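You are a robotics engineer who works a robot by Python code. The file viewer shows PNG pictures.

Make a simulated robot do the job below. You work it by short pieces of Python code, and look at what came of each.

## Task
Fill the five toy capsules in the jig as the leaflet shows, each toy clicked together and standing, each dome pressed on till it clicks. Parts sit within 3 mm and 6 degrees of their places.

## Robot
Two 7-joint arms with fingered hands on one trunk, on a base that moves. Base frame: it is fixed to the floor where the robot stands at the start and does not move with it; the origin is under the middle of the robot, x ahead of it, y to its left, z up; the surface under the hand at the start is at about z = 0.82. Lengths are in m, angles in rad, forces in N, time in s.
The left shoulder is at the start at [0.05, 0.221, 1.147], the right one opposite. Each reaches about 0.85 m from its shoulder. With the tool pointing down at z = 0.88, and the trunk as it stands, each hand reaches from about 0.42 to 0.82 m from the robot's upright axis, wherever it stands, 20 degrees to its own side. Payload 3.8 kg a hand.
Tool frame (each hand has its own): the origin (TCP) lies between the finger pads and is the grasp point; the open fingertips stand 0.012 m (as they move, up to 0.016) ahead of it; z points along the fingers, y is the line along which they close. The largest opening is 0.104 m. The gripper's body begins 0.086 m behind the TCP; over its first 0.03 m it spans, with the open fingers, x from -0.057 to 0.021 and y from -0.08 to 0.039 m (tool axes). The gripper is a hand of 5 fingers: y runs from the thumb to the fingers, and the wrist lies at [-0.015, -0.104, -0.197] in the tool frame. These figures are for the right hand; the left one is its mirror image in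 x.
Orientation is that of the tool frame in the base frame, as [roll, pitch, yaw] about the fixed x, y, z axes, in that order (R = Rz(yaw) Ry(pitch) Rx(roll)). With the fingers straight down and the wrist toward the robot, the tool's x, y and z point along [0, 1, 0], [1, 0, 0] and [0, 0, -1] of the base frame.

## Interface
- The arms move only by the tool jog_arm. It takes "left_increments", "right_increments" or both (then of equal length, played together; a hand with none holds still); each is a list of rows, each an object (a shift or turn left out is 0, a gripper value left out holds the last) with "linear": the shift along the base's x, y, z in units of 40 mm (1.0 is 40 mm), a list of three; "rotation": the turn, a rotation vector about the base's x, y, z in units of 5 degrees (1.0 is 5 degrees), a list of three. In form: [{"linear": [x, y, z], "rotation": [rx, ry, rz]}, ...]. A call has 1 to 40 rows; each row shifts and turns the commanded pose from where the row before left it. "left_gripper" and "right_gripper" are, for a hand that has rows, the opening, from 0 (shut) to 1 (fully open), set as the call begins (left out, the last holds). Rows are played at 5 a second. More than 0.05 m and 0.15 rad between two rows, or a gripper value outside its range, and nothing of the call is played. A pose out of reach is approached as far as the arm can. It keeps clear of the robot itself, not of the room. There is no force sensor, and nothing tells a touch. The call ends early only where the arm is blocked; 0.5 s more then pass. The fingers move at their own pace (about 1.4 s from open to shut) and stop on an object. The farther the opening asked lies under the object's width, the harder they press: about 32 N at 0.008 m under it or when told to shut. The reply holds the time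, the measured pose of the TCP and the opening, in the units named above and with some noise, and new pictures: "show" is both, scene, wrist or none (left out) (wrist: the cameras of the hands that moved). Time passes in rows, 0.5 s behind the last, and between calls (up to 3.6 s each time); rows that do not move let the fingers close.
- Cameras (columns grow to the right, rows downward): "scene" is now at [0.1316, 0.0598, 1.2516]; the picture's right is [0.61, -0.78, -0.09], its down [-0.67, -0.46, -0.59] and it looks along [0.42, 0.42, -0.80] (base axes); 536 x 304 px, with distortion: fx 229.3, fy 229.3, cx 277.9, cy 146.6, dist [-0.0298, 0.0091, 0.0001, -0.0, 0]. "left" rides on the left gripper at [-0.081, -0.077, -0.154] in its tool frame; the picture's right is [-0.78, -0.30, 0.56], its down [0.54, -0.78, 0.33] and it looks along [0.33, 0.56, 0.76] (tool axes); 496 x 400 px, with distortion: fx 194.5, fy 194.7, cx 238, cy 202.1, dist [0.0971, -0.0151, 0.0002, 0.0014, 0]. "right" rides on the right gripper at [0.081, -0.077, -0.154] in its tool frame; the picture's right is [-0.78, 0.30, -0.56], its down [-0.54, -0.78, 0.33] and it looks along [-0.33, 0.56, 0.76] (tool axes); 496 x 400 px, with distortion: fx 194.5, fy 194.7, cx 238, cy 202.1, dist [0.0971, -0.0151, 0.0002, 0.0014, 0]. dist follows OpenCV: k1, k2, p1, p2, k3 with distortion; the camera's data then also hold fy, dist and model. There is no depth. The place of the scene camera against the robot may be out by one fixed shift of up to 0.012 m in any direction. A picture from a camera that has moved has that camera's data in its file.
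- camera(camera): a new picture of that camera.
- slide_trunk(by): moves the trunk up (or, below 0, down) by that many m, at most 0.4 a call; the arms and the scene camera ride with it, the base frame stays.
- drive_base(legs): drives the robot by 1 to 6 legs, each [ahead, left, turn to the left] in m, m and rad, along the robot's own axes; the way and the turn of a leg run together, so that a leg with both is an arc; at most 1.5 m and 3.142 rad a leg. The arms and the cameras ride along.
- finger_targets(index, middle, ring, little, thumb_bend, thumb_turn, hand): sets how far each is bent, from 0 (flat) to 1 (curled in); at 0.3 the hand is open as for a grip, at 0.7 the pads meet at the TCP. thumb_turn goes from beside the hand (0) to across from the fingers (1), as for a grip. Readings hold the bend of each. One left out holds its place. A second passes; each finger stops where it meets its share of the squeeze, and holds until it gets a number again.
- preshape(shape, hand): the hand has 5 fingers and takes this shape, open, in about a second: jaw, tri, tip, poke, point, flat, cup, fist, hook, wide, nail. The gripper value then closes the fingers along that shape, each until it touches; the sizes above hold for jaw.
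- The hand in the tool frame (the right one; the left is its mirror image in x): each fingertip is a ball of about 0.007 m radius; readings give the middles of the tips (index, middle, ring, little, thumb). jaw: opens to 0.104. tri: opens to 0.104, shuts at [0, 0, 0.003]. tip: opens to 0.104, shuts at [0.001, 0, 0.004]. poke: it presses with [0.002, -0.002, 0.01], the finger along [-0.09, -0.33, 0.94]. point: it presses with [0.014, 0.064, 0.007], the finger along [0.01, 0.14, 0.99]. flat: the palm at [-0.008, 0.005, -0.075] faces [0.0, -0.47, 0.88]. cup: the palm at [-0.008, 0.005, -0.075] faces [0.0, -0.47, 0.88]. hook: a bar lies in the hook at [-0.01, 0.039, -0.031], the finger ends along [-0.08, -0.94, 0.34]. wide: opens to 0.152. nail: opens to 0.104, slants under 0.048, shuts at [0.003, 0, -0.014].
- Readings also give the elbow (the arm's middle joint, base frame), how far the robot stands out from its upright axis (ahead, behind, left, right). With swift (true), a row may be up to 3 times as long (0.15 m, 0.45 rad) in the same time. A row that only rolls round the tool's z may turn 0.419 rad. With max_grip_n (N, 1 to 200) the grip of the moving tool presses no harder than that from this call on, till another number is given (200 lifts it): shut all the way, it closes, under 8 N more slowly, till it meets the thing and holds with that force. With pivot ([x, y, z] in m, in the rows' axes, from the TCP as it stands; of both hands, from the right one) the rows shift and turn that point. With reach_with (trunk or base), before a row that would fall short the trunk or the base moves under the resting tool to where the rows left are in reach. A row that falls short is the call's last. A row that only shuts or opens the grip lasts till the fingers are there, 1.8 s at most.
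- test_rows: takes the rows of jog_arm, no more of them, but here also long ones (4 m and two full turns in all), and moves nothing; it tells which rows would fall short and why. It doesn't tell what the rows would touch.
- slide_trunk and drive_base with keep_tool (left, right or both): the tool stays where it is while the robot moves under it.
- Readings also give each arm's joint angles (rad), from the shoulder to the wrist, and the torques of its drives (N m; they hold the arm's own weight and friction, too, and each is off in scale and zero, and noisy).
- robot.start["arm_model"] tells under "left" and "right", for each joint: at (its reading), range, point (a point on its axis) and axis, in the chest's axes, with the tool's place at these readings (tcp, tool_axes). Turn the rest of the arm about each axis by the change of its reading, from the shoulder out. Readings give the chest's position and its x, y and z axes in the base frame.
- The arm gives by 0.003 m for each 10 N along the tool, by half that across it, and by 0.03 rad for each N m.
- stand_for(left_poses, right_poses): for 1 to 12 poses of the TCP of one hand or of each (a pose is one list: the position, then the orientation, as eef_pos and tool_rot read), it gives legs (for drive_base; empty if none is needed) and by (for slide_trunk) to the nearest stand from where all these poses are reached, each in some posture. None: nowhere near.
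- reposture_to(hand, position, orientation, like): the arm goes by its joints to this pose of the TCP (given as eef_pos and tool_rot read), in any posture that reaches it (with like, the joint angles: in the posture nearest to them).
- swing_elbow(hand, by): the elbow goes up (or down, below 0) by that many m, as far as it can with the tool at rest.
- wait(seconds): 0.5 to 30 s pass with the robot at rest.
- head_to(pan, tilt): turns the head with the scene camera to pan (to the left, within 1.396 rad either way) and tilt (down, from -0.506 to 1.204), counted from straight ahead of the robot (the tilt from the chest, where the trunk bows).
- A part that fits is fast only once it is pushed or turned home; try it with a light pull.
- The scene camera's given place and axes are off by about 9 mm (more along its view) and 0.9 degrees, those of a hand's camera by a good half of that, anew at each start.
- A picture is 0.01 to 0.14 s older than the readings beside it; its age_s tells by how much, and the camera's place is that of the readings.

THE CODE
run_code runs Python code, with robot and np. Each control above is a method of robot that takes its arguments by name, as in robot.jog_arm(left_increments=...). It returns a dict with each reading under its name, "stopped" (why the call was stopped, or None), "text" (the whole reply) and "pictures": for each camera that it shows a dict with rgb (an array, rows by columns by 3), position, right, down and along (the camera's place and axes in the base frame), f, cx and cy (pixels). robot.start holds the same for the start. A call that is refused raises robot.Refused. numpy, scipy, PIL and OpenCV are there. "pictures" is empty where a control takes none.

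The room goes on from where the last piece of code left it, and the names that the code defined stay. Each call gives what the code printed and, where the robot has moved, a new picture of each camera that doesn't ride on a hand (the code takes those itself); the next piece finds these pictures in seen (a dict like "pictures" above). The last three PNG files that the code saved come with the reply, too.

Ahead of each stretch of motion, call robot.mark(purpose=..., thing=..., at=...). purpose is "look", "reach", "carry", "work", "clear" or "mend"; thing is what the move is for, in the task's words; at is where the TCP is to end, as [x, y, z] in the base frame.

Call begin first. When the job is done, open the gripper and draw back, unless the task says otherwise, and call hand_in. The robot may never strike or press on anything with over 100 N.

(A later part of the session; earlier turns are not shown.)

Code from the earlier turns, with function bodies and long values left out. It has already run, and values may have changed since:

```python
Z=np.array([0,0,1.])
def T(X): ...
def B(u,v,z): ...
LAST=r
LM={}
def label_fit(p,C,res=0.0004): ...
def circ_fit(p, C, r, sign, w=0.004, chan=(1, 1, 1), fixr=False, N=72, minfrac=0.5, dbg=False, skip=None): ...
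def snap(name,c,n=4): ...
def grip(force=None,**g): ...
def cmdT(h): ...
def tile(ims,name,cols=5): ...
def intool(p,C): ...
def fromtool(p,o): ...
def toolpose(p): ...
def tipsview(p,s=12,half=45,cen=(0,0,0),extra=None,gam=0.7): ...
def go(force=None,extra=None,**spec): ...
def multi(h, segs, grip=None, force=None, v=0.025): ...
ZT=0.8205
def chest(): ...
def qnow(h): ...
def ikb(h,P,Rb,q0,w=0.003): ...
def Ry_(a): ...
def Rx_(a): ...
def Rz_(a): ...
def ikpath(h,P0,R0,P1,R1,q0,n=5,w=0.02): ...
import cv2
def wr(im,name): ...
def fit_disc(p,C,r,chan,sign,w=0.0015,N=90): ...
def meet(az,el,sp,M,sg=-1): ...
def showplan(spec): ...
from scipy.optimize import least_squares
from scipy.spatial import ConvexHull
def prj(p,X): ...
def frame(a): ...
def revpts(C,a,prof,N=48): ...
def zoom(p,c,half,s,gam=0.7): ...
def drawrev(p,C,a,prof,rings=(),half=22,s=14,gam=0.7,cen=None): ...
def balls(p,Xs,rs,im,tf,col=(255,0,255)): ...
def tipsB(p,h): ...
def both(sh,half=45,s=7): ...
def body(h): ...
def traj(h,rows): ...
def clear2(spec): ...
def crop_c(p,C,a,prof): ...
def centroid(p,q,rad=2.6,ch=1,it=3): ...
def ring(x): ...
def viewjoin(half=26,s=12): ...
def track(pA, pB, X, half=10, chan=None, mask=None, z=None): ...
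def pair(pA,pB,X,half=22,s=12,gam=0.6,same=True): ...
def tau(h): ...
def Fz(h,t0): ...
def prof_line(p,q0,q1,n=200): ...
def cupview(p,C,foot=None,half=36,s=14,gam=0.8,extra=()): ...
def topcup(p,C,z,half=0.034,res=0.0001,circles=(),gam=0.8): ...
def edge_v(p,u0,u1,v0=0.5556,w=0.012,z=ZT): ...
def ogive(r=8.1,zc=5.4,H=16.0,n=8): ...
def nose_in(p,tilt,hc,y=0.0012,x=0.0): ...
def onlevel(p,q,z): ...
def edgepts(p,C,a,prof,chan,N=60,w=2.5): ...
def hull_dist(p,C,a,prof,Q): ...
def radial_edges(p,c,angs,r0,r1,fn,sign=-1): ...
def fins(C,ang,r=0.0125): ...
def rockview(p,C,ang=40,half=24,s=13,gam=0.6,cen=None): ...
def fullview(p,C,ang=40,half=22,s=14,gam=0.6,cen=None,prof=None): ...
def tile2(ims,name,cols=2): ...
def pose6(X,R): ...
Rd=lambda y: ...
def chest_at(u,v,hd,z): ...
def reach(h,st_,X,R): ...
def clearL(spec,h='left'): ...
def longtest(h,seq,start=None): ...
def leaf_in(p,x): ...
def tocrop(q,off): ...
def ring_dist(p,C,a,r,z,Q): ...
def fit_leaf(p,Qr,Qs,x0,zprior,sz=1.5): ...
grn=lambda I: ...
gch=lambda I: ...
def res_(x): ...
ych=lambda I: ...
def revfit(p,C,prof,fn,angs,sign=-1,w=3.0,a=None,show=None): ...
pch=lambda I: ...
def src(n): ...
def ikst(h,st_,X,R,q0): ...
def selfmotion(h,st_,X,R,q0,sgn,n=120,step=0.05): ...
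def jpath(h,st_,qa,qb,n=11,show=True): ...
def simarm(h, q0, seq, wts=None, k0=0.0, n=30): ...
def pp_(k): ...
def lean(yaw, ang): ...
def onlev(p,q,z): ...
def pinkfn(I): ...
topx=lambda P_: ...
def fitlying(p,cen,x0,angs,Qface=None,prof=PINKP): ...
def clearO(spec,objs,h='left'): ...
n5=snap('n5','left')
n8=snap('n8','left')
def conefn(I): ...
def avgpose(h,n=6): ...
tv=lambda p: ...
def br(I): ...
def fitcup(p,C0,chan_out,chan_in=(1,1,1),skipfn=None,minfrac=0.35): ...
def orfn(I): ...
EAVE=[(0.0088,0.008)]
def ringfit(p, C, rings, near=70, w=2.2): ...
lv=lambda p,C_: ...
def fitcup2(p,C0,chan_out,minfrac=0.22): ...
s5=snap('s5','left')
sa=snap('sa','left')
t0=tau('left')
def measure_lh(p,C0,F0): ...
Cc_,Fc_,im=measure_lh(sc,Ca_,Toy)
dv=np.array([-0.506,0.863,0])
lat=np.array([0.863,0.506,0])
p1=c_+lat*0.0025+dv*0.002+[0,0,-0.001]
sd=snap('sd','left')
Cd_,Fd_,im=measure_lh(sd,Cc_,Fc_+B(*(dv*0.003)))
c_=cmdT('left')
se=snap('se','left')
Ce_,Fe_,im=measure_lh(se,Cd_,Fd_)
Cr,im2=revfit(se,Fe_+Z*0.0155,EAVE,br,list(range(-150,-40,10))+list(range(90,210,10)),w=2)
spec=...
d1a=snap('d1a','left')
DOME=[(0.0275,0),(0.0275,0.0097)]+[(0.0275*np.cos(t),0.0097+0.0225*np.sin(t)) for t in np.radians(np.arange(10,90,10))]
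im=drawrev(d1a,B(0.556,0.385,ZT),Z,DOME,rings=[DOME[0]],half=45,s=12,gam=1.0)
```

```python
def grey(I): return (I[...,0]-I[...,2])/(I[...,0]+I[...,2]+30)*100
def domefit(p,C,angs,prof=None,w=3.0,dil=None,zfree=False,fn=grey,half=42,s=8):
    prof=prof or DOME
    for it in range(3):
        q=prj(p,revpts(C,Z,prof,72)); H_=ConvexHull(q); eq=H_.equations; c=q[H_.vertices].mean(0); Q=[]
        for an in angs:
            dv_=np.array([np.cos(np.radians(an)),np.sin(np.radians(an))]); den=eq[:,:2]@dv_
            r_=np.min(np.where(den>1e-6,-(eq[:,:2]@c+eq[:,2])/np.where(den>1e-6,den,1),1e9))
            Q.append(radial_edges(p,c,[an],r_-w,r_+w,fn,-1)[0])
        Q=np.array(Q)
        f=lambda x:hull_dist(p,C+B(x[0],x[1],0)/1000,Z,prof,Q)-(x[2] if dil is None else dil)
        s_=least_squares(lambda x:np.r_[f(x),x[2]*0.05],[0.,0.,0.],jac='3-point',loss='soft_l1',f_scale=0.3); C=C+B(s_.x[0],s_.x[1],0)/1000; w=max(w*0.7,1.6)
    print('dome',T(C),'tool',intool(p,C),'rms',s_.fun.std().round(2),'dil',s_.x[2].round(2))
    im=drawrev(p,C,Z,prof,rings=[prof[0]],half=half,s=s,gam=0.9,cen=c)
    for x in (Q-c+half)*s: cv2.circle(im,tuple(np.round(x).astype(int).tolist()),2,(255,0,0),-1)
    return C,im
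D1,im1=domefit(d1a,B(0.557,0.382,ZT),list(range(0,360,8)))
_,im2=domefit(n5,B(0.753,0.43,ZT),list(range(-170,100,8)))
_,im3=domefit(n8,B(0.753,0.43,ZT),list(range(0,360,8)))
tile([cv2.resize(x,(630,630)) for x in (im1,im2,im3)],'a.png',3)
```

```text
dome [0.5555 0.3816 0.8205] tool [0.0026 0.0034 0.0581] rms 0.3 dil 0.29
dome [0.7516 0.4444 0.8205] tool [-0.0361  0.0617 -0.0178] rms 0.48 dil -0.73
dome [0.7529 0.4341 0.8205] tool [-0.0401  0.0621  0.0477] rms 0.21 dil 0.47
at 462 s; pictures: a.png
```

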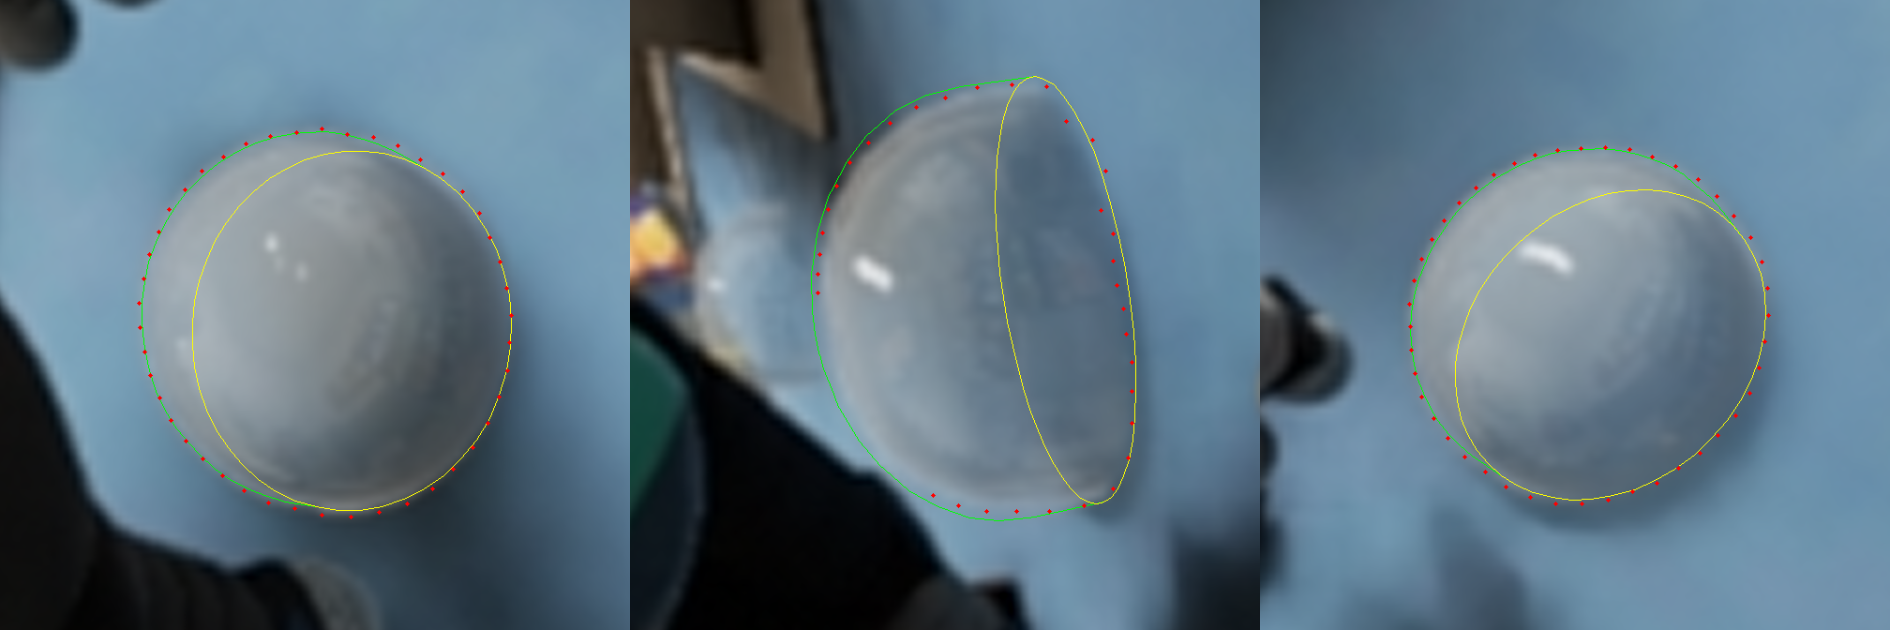

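```python
def approach_dome(p,D,yaw,z=0.8385):
    c_=cmdT('left'); dxy=T(D-toolpose(p)[0]); dxy[2]=0
    return go(left=dict(wps=[(c_[0]+dxy[0],c_[1]+dxy[1],0.862),(c_[0]+dxy[0],c_[1]+dxy[1],z)],v=0.011,grip=0.64,blend=0.015))
r=approach_dome(d1a,D1,-112)
d1b=snap('d1b','left'); print(LAST['left_fingertips'])
ANG=list(range(-75,50,7))+list(range(150,222,7))
D1b,im1=domefit(d1b,D1,ANG)
tile([cv2.resize(im1,(900,900)),cv2.resize(tipsview(d1b,s=8,half=56,cen=(0,0,0.005),gam=0.7),(900,900))],'a.png',2)
```

```text
left T [0.5548 0.3817 0.8394] yaw -112.8 tilt [-0.21 -0.07] w 0.0679 q [-0.782, 0.714, 0.623, 2.147, 0.935, -0.89, -0.04] t 463.3 ('err', array([-2.1,  1. ,  0.9]))
[[-0.0096, 0.0401, 0.0038], [0.0089, 0.04, 0.0042], [0.025, -0.0088, -0.0557], [0.037, -0.0082, -0.062], [0.0005, -0.0419, 0.003]]
dome [0.5542 0.3804 0.8205] tool [-0.      0.0014  0.0189] rms 0.46 dil 0.22
at 463 s; pictures: scene, a.png
```

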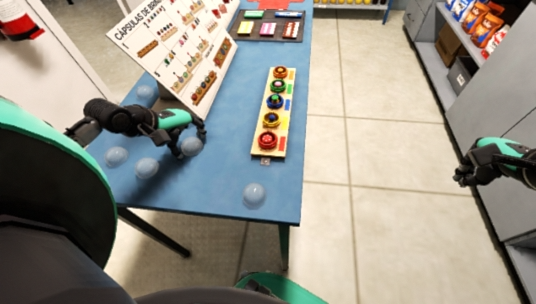

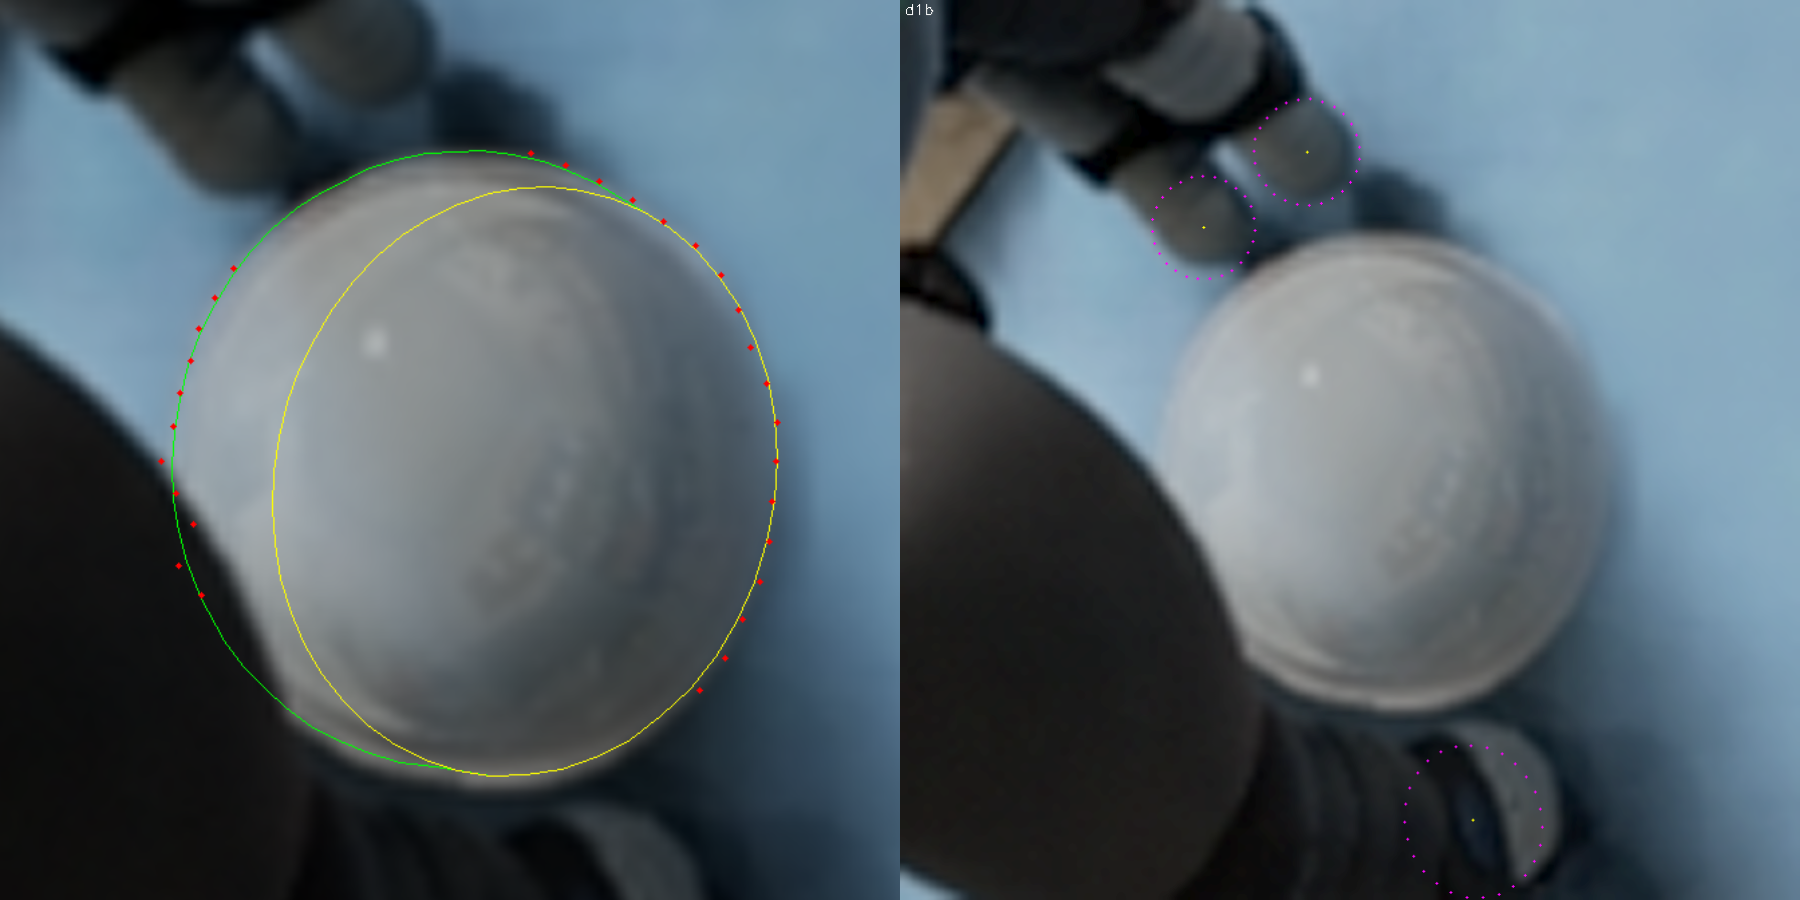

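```python
r=grip(force=20,left=0.0)
d1c=snap('d1c','left')
ANG=list(range(-70,50,7))+list(range(182,222,6))
D1c,im1=domefit(d1c,D1b,ANG); o1=intool(d1c,D1c)
robot.mark(purpose='carry',thing='clear dome',at=list(B(0.3502,0.0534,0.869)))
c_=cmdT('left')
r=go(left=dict(wps=[tuple(c_+[0,0,0.012])],v=0.005))
d1d=snap('d1d','left'); print(LAST['left_fingertips'])
D1d,im2=domefit(d1d,fromtool(d1d,o1),ANG)
tile([cv2.resize(x,(900,900)) for x in (im1,im2)],'a.png',2)
```

```text
left T [0.5546 0.3818 0.8396] yaw -112.8 tilt [-0.19 -0.08] w 0.047 q [-0.782, 0.714, 0.625, 2.149, 0.935, -0.89, -0.04] t 464.6 ('err', array([-2.2,  1. ,  1.1]))
   tips [[-0.0089, 0.0286, 0.0043], [0.0103, 0.0288, 0.0043], [0.0005, -0.0333, 0.0027]]
dome [0.5555 0.3842 0.8205] tool [-0.0001 -0.0026  0.0191] rms 0.27 dil 0.27
left T [0.5558 0.3818 0.8505] yaw -112.8 tilt [-0.09 -0.1 ] w 0.0405 q [-0.789, 0.716, 0.656, 2.171, 0.951, -0.918, -0.033] t 465.7 ('err', array([-1. ,  1.1,  0. ]))
[[-0.0089, 0.0274, 0.0029], [0.0087, 0.0261, 0.0036], [0.025, -0.0056, -0.0642], [0.0361, -0.0058, -0.0692], [0.0003, -0.0307, 0.0022]]
dome [0.556  0.3832 0.8314] tool [-0.0004 -0.0013  0.0191] rms 0.22 dil 0.08
at 466 s; pictures: scene, a.png
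```

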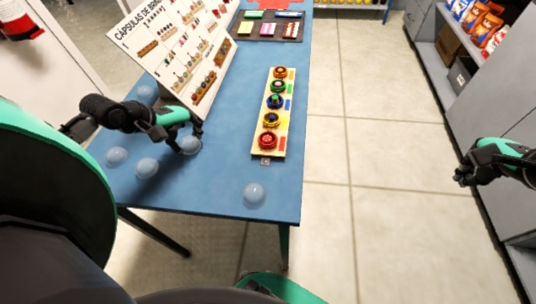

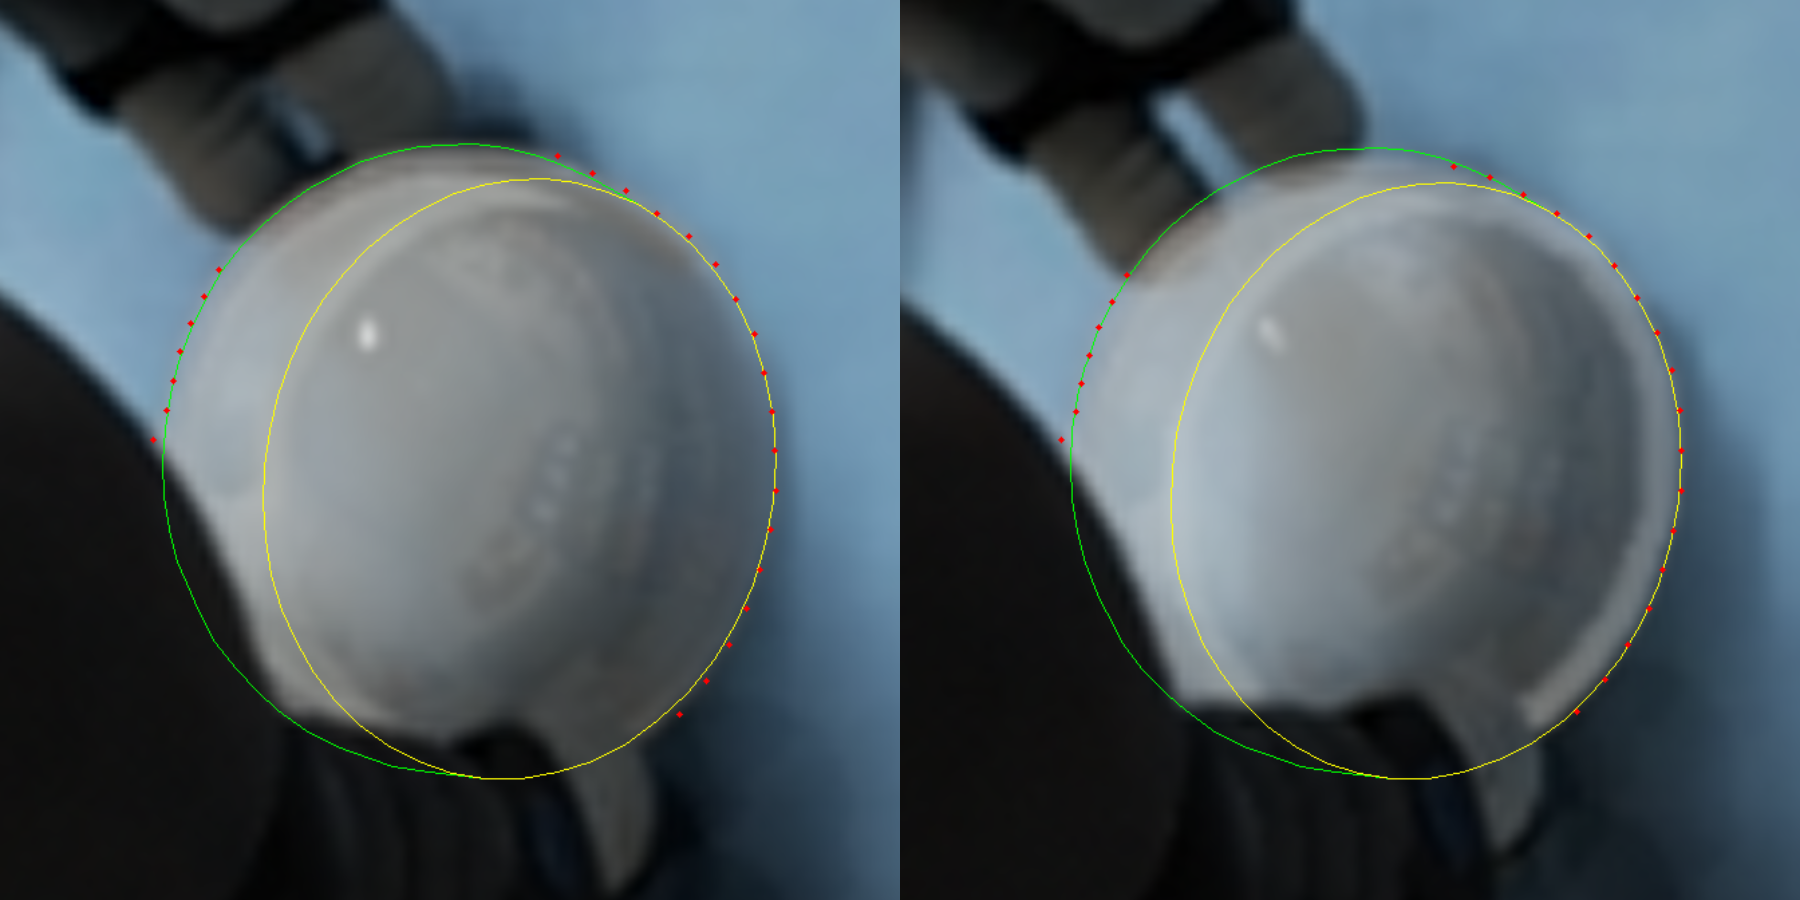

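```python
c_=cmdT('left')
r=go(left=dict(wps=[(0.50,0.35,c_[2]),(0.465,0.28,c_[2]+0.002)],yaw=-106,v=0.018,blend=0.04))
d1e=snap('d1e','left'); print(LAST['left_fingertips'],LAST['left_bend'])
D1e,im2=domefit(d1e,fromtool(d1e,o1),ANG)
tv2=lambda p:cv2.resize(tipsview(p,s=8,half=50,cen=(0,0,0.005),gam=0.7),(630,630))
tile([tv2(d1c),tv2(d1d),tv2(d1e)],'a.png',3)
sc_=snap('sd1e','scene'); im,tf=zoom(sc_,prj(sc_,D1e+Z*0.015)[0],25,18,0.8)
q=tf(prj(sc_,revpts(D1e,Z,DOME,48))); cv2.polylines(im,[np.round(q[ConvexHull(q).vertices]).astype(np.int32)],True,(0,255,0),1); wr(im,'b.png')
```

```text
left T [0.4628 0.281  0.8536] yaw -106.8 tilt [-0.21  0.33] w 0.0407 q [-0.145, 0.873, 0.108, 1.958, 0.672, -1.073, 0.358] t 468.1 ('err', array([-2.2,  1. ,  1.1]))
[[-0.0089, 0.0274, 0.0029], [0.0108, 0.0272, 0.0038], [0.0249, -0.0053, -0.0655], [0.0362, -0.0062, -0.07], [0.0003, -0.0307, 0.0022]] [0.54, 0.54, 1.0, 1.0, 0.55, 1.0]
dome [0.4628 0.2825 0.8345] tool [-0.0003 -0.0013  0.0191] rms 0.2 dil 0.04
at 468 s; pictures: scene, a.png, b.png
```

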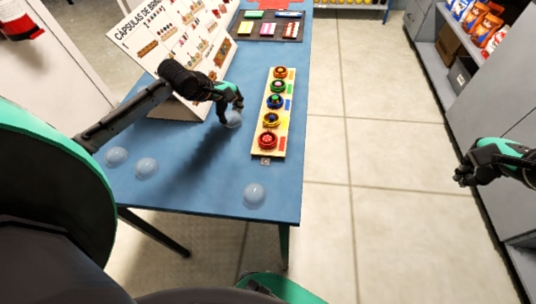

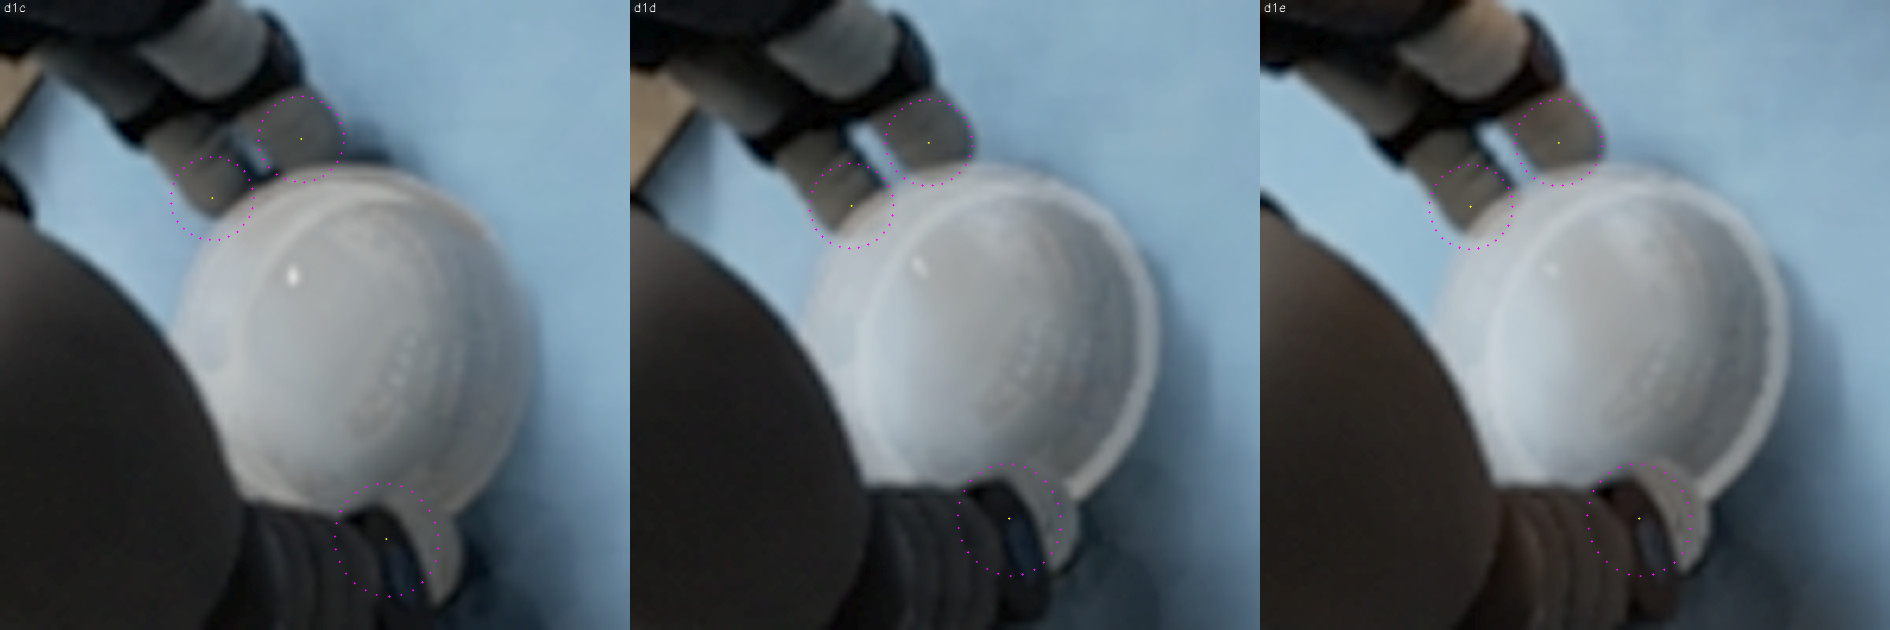

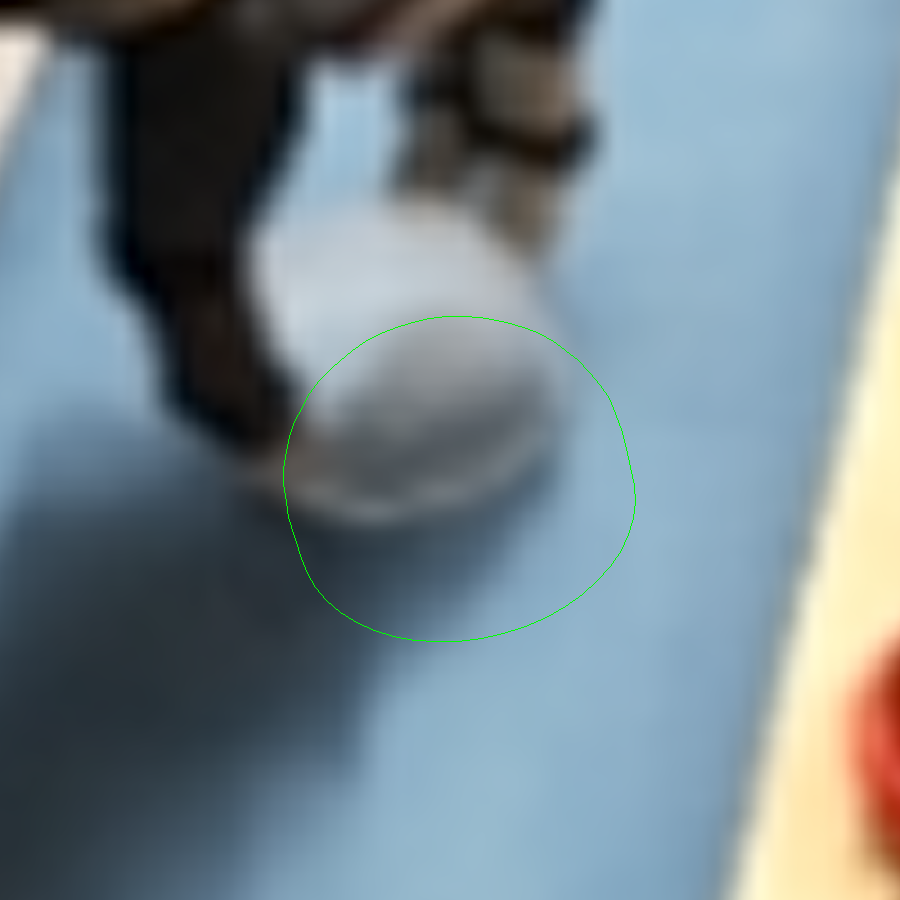

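```python
def dome6(p,o0,angs=None,inner=None,fn=grey,show=True,rin0=0.0243,zsd=1.5,tsd=10):
    # dome pose in the tool frame: silhouette + inner edge of the rim ring
    t_,R_t=toolpose(p); angs=angs or ANG
    x=np.array([*(np.array(o0)*1000),0,0,rin0*1000,0.15])
    def pose(x):
        a=np.array([np.radians(x[3]),np.radians(x[4]),-1.]); a/=np.linalg.norm(a); return t_+R_t@(x[:3]/1000),R_t@a
    for it,w in enumerate((2.5,1.8,1.5)):
        C,a=pose(x)
        q=prj(p,revpts(C,a,DOME,72)); H_=ConvexHull(q); eq=H_.equations; c=q[H_.vertices].mean(0); Q=[]
        for an in angs:
            dv_=np.array([np.cos(np.radians(an)),np.sin(np.radians(an))]); den=eq[:,:2]@dv_
            r_=np.min(np.where(den>1e-6,-(eq[:,:2]@c+eq[:,2])/np.where(den>1e-6,den,1),1e9)); Q.append(radial_edges(p,c,[an],r_-w,r_+w,fn,-1)[0])
        Q=np.array(Q)
        qi=prj(p,revpts(C,a,[(x[5]/1000,0)],72)); ci=qi.mean(0); eqi=ConvexHull(qi).equations; Qi=[]
        for an in (inner or list(range(-130,45,7))+list(range(160,230,7))):
            dv_=np.array([np.cos(np.radians(an)),np.sin(np.radians(an))]); den=eqi[:,:2]@dv_
            r_=np.min(np.where(den>1e-6,-(eqi[:,:2]@ci+eqi[:,2])/np.where(den>1e-6,den,1),1e9)); Qi.append(radial_edges(p,ci,[an],r_-w,r_+w,lambda I:I.mean(-1),1)[0])
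        Qi=np.array(Qi)
        def f(x):
            C,a=pose(x)
            return np.r_[hull_dist(p,C,a,DOME,Q)-x[6],hull_dist(p,C,a,[(x[5]/1000,0)],Qi),(x[2]-o0[2]*1000)/zsd*0.3,x[3:5]/tsd*0.3,(x[6]-0.2)/0.15*0.3,(x[5]-rin0*1000)/0.5*0.3]
        s_=least_squares(f,x,loss='soft_l1',f_scale=0.3,jac='3-point'); x=s_.x
    C,a=pose(x); print('in tool',x[:3].round(2),'tilt x,y deg',x[3:5].round(1),'rin %.2f dil %.2f'%(x[5],x[6]),'rms',s_.fun.std().round(2),'T',T(C))
    im=drawrev(p,C,a,DOME,rings=[DOME[0],(x[5]/1000,0)],half=40,s=11,gam=1.0,cen=c)
    for y in (np.r_[Q,Qi]-c+40)*11: cv2.circle(im,tuple(np.round(y).astype(int).tolist()),2,(255,0,0),-1)
    return x,im
xa,im1=dome6(d1d,[-0.0003,-0.0013,0.0195]); xb,im2=dome6(d1e,[-0.0003,-0.0013,0.0195])
tile([im1,im2],'a.png',2)
```

```text
in tool [ 0.16 -0.81 19.9 ] tilt x,y deg [-1.6  0.4] rin 24.37 dil 0.18 rms 0.22 T [0.5563 0.3825 0.8306]
in tool [ 0.14 -0.95 19.84] tilt x,y deg [-1.5  0.5] rin 24.38 dil 0.18 rms 0.24 T [0.4632 0.282  0.8337]
at 468 s; pictures: a.png
```

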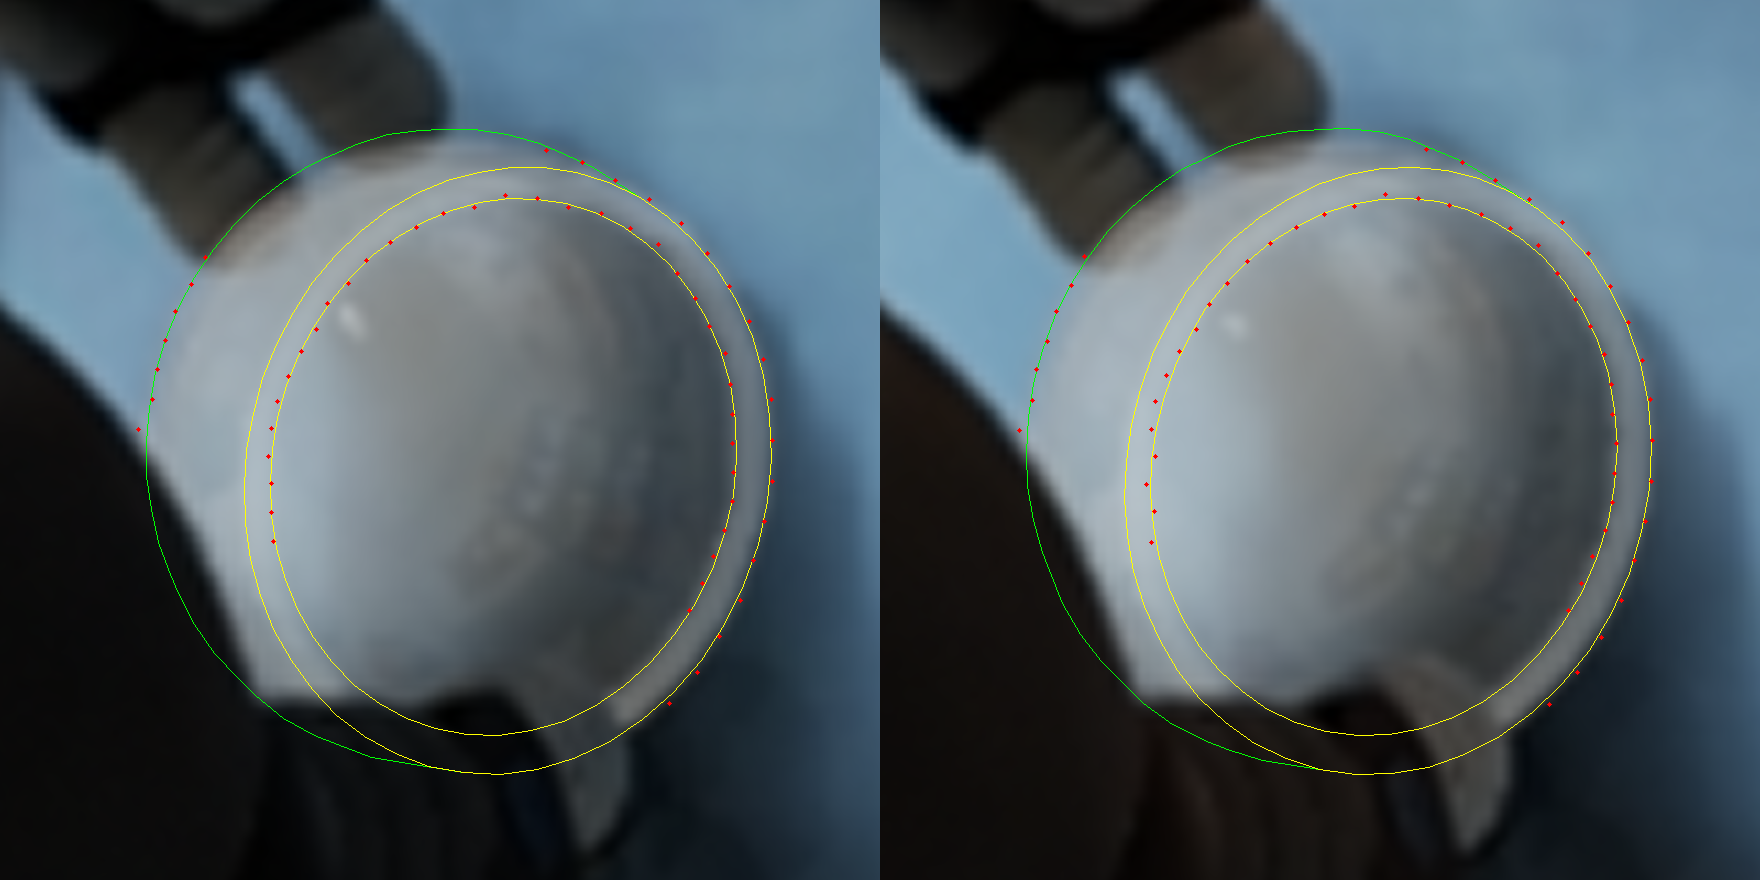

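```python
od=xb[:3]/1000
tg=np.array([0.3502,0.0534,0.897])-T(Rd(-100)@np.array([od[0],od[1],0]))+[0.001,-0.0003,0]
spec=dict(left=dict(wps=[(0.44,0.17,0.885),(0.40,0.075,0.899),tuple(tg)],yaw=-100,v=0.024,blend=0.05))
clearL(spec); r=go(**spec)
e1=snap('e1','left')
im=cupview(e1,B(0.3502,0.0534,0.857),half=48,s=11,gam=1.0); wr(im,'a.png')
```

```text
leaflet clearance mm [73, 75, 80, 88, 95, 102, 110, 118, 127, 136, 146, 159, 175, 188, 193]
left T [0.3497 0.0517 0.8981] yaw -100.8 tilt [-0.12  0.03] w 0.0404 q [1.045, 0.417, -0.394, 0.756, 0.464, -1.021, 0.161] t 471.4 ('err', array([-1.2, -0.5,  1.1]))
at 471 s; pictures: scene, a.png
```

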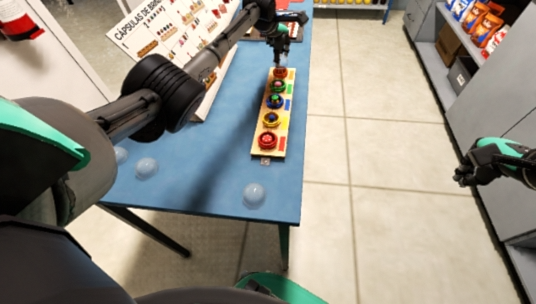

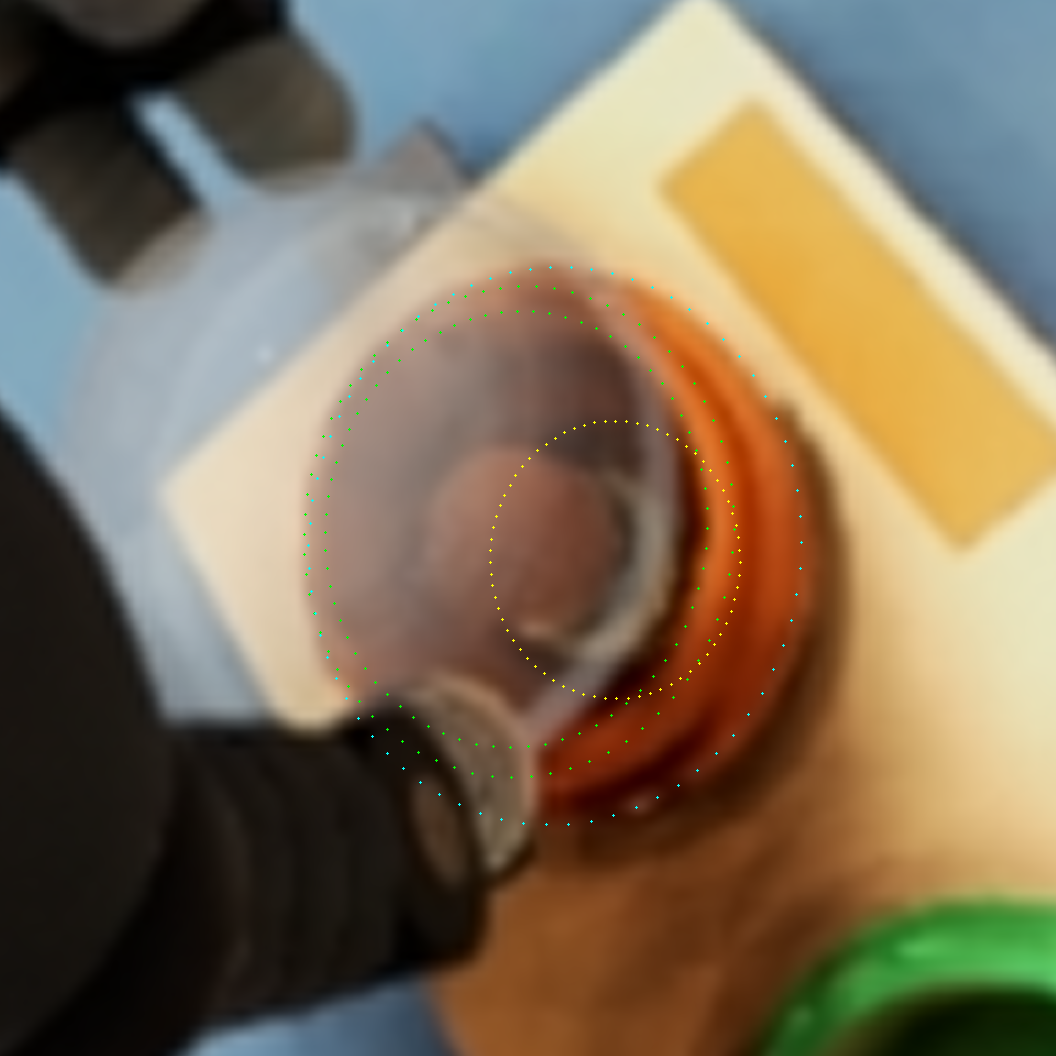

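```python
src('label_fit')
print({k:T(v).round(4).tolist() for k,v in LM.items() if k[0] in 'lh'})
for p in (s5,sa,se,e1):
    x=label_fit(p,LM['l4']); print(p['name'],x if x is None else [T(x[0]).round(4)]+[np.round(y,4) for y in x[1:]])
print(track(se,e1,LM['l4'],half=20), T(Ce_))
a,b=fitcup(e1,Ce_,(0,0.5,1),minfrac=0.3); Ce1=fitcup2(e1,Ce_,(0,0.5,1))
```

```text
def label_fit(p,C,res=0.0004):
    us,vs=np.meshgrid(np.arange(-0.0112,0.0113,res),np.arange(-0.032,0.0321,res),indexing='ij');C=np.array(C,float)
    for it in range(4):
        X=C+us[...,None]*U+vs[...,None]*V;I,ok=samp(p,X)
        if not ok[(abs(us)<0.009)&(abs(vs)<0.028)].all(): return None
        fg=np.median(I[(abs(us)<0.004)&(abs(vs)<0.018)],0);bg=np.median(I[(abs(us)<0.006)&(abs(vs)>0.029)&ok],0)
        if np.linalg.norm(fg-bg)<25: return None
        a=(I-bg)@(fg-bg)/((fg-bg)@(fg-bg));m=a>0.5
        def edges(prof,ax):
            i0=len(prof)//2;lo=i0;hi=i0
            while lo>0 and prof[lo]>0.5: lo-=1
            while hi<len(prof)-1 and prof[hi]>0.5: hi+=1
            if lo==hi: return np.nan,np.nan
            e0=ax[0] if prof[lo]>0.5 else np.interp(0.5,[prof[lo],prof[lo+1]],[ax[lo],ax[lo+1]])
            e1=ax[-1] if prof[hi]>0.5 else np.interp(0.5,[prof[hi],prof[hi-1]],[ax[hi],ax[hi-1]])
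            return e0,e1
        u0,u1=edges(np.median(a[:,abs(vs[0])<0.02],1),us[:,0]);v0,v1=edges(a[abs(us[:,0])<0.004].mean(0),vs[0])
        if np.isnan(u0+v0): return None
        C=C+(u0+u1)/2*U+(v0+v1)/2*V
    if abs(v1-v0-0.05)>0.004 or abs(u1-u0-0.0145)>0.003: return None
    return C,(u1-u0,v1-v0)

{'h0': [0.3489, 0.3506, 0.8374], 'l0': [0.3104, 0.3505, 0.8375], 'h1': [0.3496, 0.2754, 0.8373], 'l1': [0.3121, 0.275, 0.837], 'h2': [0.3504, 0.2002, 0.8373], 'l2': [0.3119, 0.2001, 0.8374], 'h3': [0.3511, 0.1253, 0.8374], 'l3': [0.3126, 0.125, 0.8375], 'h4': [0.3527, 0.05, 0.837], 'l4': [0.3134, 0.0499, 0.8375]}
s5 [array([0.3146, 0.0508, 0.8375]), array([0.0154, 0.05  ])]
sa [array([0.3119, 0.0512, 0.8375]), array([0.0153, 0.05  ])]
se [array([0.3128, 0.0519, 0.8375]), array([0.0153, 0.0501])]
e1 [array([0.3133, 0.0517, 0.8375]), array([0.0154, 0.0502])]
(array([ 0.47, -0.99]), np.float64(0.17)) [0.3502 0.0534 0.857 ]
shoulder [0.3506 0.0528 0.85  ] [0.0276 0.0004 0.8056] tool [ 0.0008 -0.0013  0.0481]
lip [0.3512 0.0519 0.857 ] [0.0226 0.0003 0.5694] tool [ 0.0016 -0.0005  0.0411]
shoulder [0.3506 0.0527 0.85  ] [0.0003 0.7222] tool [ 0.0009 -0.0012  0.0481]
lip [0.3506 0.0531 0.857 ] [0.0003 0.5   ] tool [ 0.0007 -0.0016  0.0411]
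at 471 s; pictures: none, as the robot has not moved
```

```python
OFF={4:B(0.0373,0.0015,0)}
def cup_by_label(p,i):
    x=label_fit(p,LM['l%d'%i]); 
    if x is None: return None
    C=x[0]+OFF[i]; C[2]=0.857; return C
def dome_delta(p,i,od,chan):
    Cl=cup_by_label(p,i); D=fromtool(p,od)
    a=circ_fit(p,np.r_[(Cl if Cl is not None else D)[:2],0.850],0.0275,1,w=0.002,chan=chan,minfrac=0.25,fixr=True)
    print('rim z %.4f'%D[2],'by label',None if Cl is None else (T(Cl-D)[:2]*1000).round(2),'direct',None if a is None else ((T(a[0]-D)[:2]*1000).round(2),round(a[3],2)))
    Cs=[x for x in (Cl,Cl,a[0] if a else None) if x is not None]
    d=T(np.mean(Cs,0)-D); d[2]=0; return d,D[2]
d,zr=dome_delta(e1,4,od,(0,0.5,1)); c_=cmdT('left')
r=go(left=dict(wps=[tuple(c_+d+[0,0,-0.005]),tuple(c_+d+[0,0,0.8605-zr])],v=0.005,blend=0.006))
e2=snap('e2','left'); t0=tau('left')
d,zr=dome_delta(e2,4,od,(0,0.5,1))
wr(cupview(e2,cup_by_label(e2,4),half=48,s=11,gam=1.0,extra=[(fromtool(e2,od),0.0275),(fromtool(e2,od),0.0244)]),'a.png')
```

```text
rim z 0.8783 by label [0.65 0.58] direct (array([0.64, 0.14]), np.float64(0.72))
left T [0.3507 0.0528 0.8797] yaw -100.7 tilt [-0.03  0.07] w 0.0401 q [1.033, 0.407, -0.394, 0.723, 0.461, -0.979, 0.154] t 473.0 ('err', array([-0.9,  0.2,  0.4]))
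rim z 0.8598 by label [-0.26 -0.6 ] direct (array([-0.3 , -0.88]), np.float64(0.63))
at 473 s; pictures: scene, a.png
```

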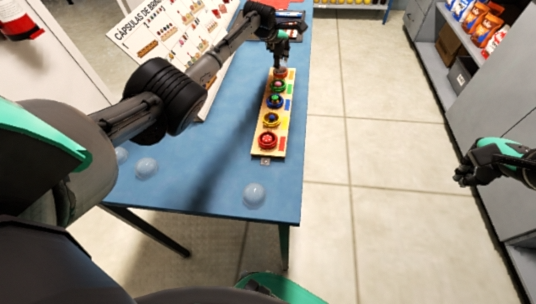

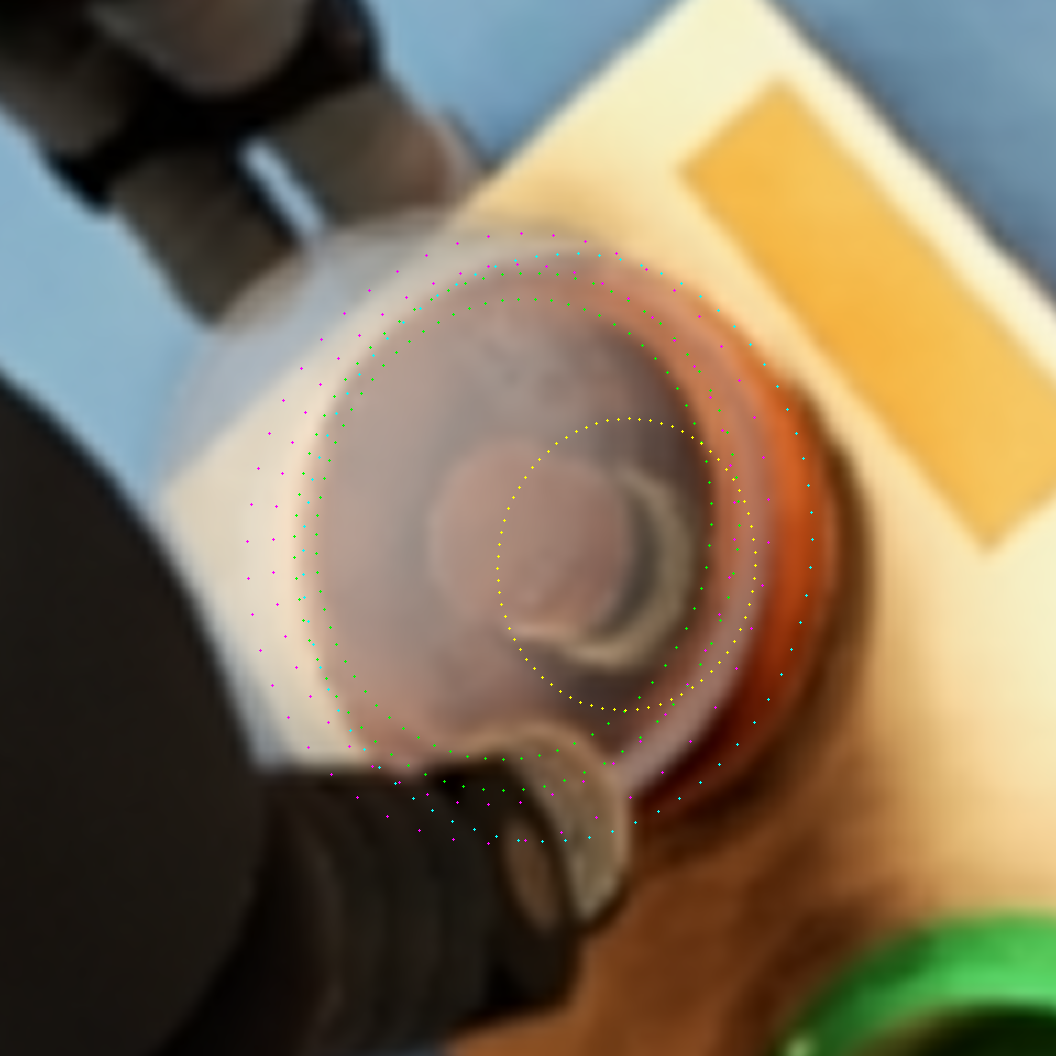

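```python
robot.mark(purpose='work',thing='clear dome on the orange cup',at=list(B(0.3505,0.0525,0.87)))
c_=cmdT('left')
r=go(left=dict(wps=[tuple(c_+d+[0,0,-0.001]),tuple(c_+d+[0,0,-0.009])],v=0.0016,blend=0.001))
e3=snap('e3','left'); print(Fz('left',t0),LAST['left_fingertips'])
d,zr=dome_delta(e3,4,od,(0,0.5,1))
wr(cupview(e3,cup_by_label(e3,4),half=48,s=11,gam=1.0,extra=[(fromtool(e3,od),0.0275),(fromtool(e3,od),0.0244)]),'a.png')
```

```text
left T [0.3494 0.0518 0.8753] yaw -100.8 tilt [-0.04 -0.09] w 0.0401 q [1.037, 0.4, -0.394, 0.698, 0.459, -0.956, 0.148] t 474.9 ('err', array([-1.9, -0.1,  5.1]))
5.0 [[-0.0089, 0.0274, 0.0029], [0.0081, 0.0273, 0.0041], [0.0249, -0.0034, -0.0667], [0.0362, -0.0062, -0.07], [-0.0004, -0.0316, 0.0033]]
rim z 0.8554 by label [1.11 0.54] direct (array([0.85, 0.18]), np.float64(0.51))
at 475 s; pictures: scene, a.png
```

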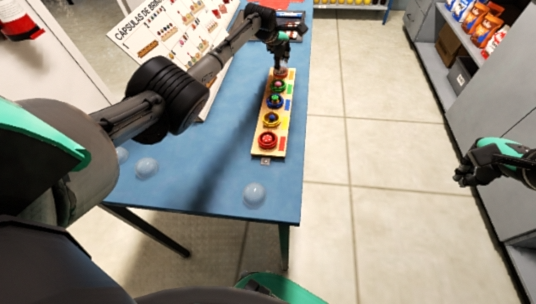

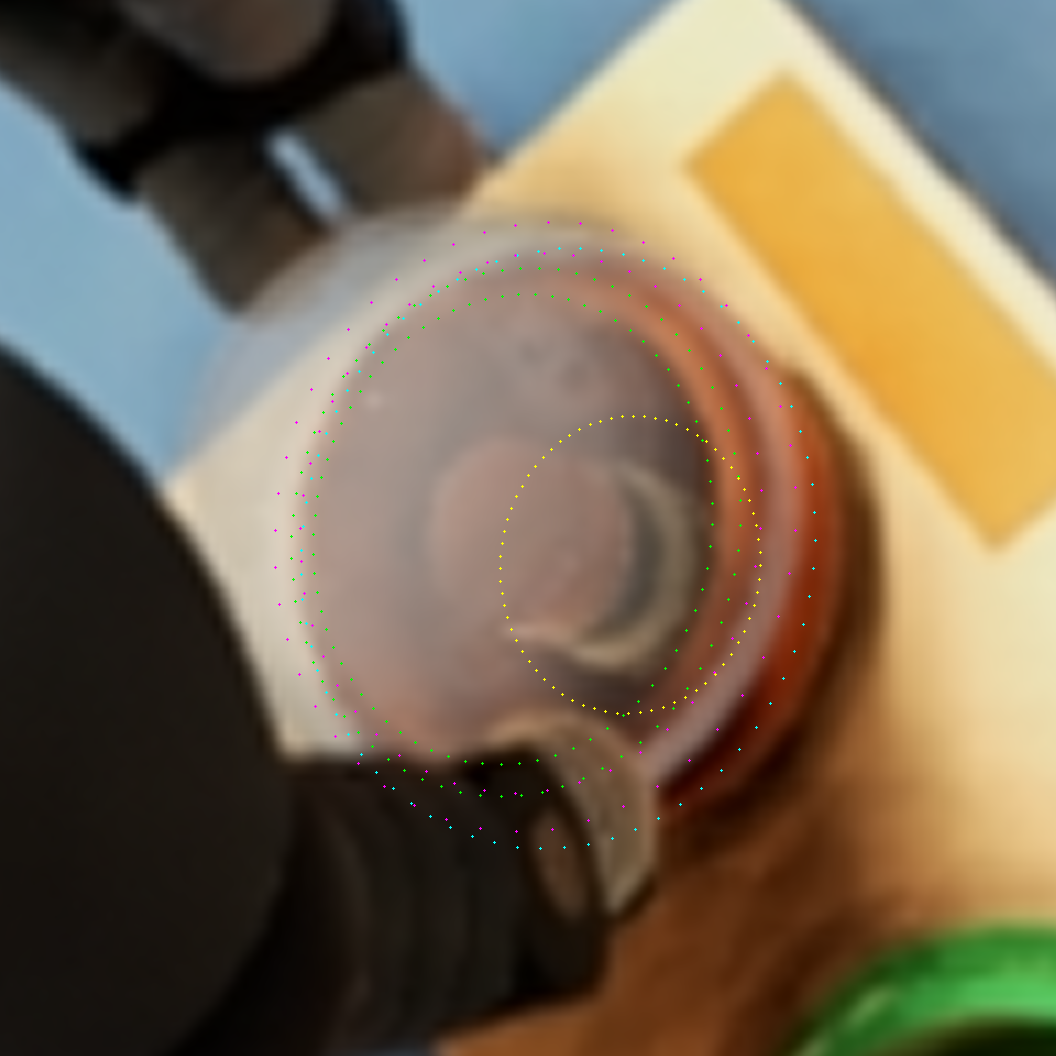

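```python
def handview(p,half=46,s=10,gam=1.0,od_=None):
    t_,R_t=toolpose(p); od_=od if od_ is None else od_; C=t_+R_t@od_
    return drawrev(p,C,-R_t[:,2],DOME,rings=[DOME[0],(0.0244,0)],half=half,s=s,gam=gam)
def hp(im):
    g=im.astype(np.float32); return np.clip(128+3*(g-cv2.GaussianBlur(g,(0,0),40)),0,255).astype(np.uint8)
tile([handview(e2),handview(e3)],'a.png',2)
c=prj(e3,fromtool(e3,od))[0]
tile([hp(zoom(p,c,46,10,1.0)[0]) for p in (e2,e3)],'b.png',2)
```

```text
at 475 s; pictures: a.png, b.png
```

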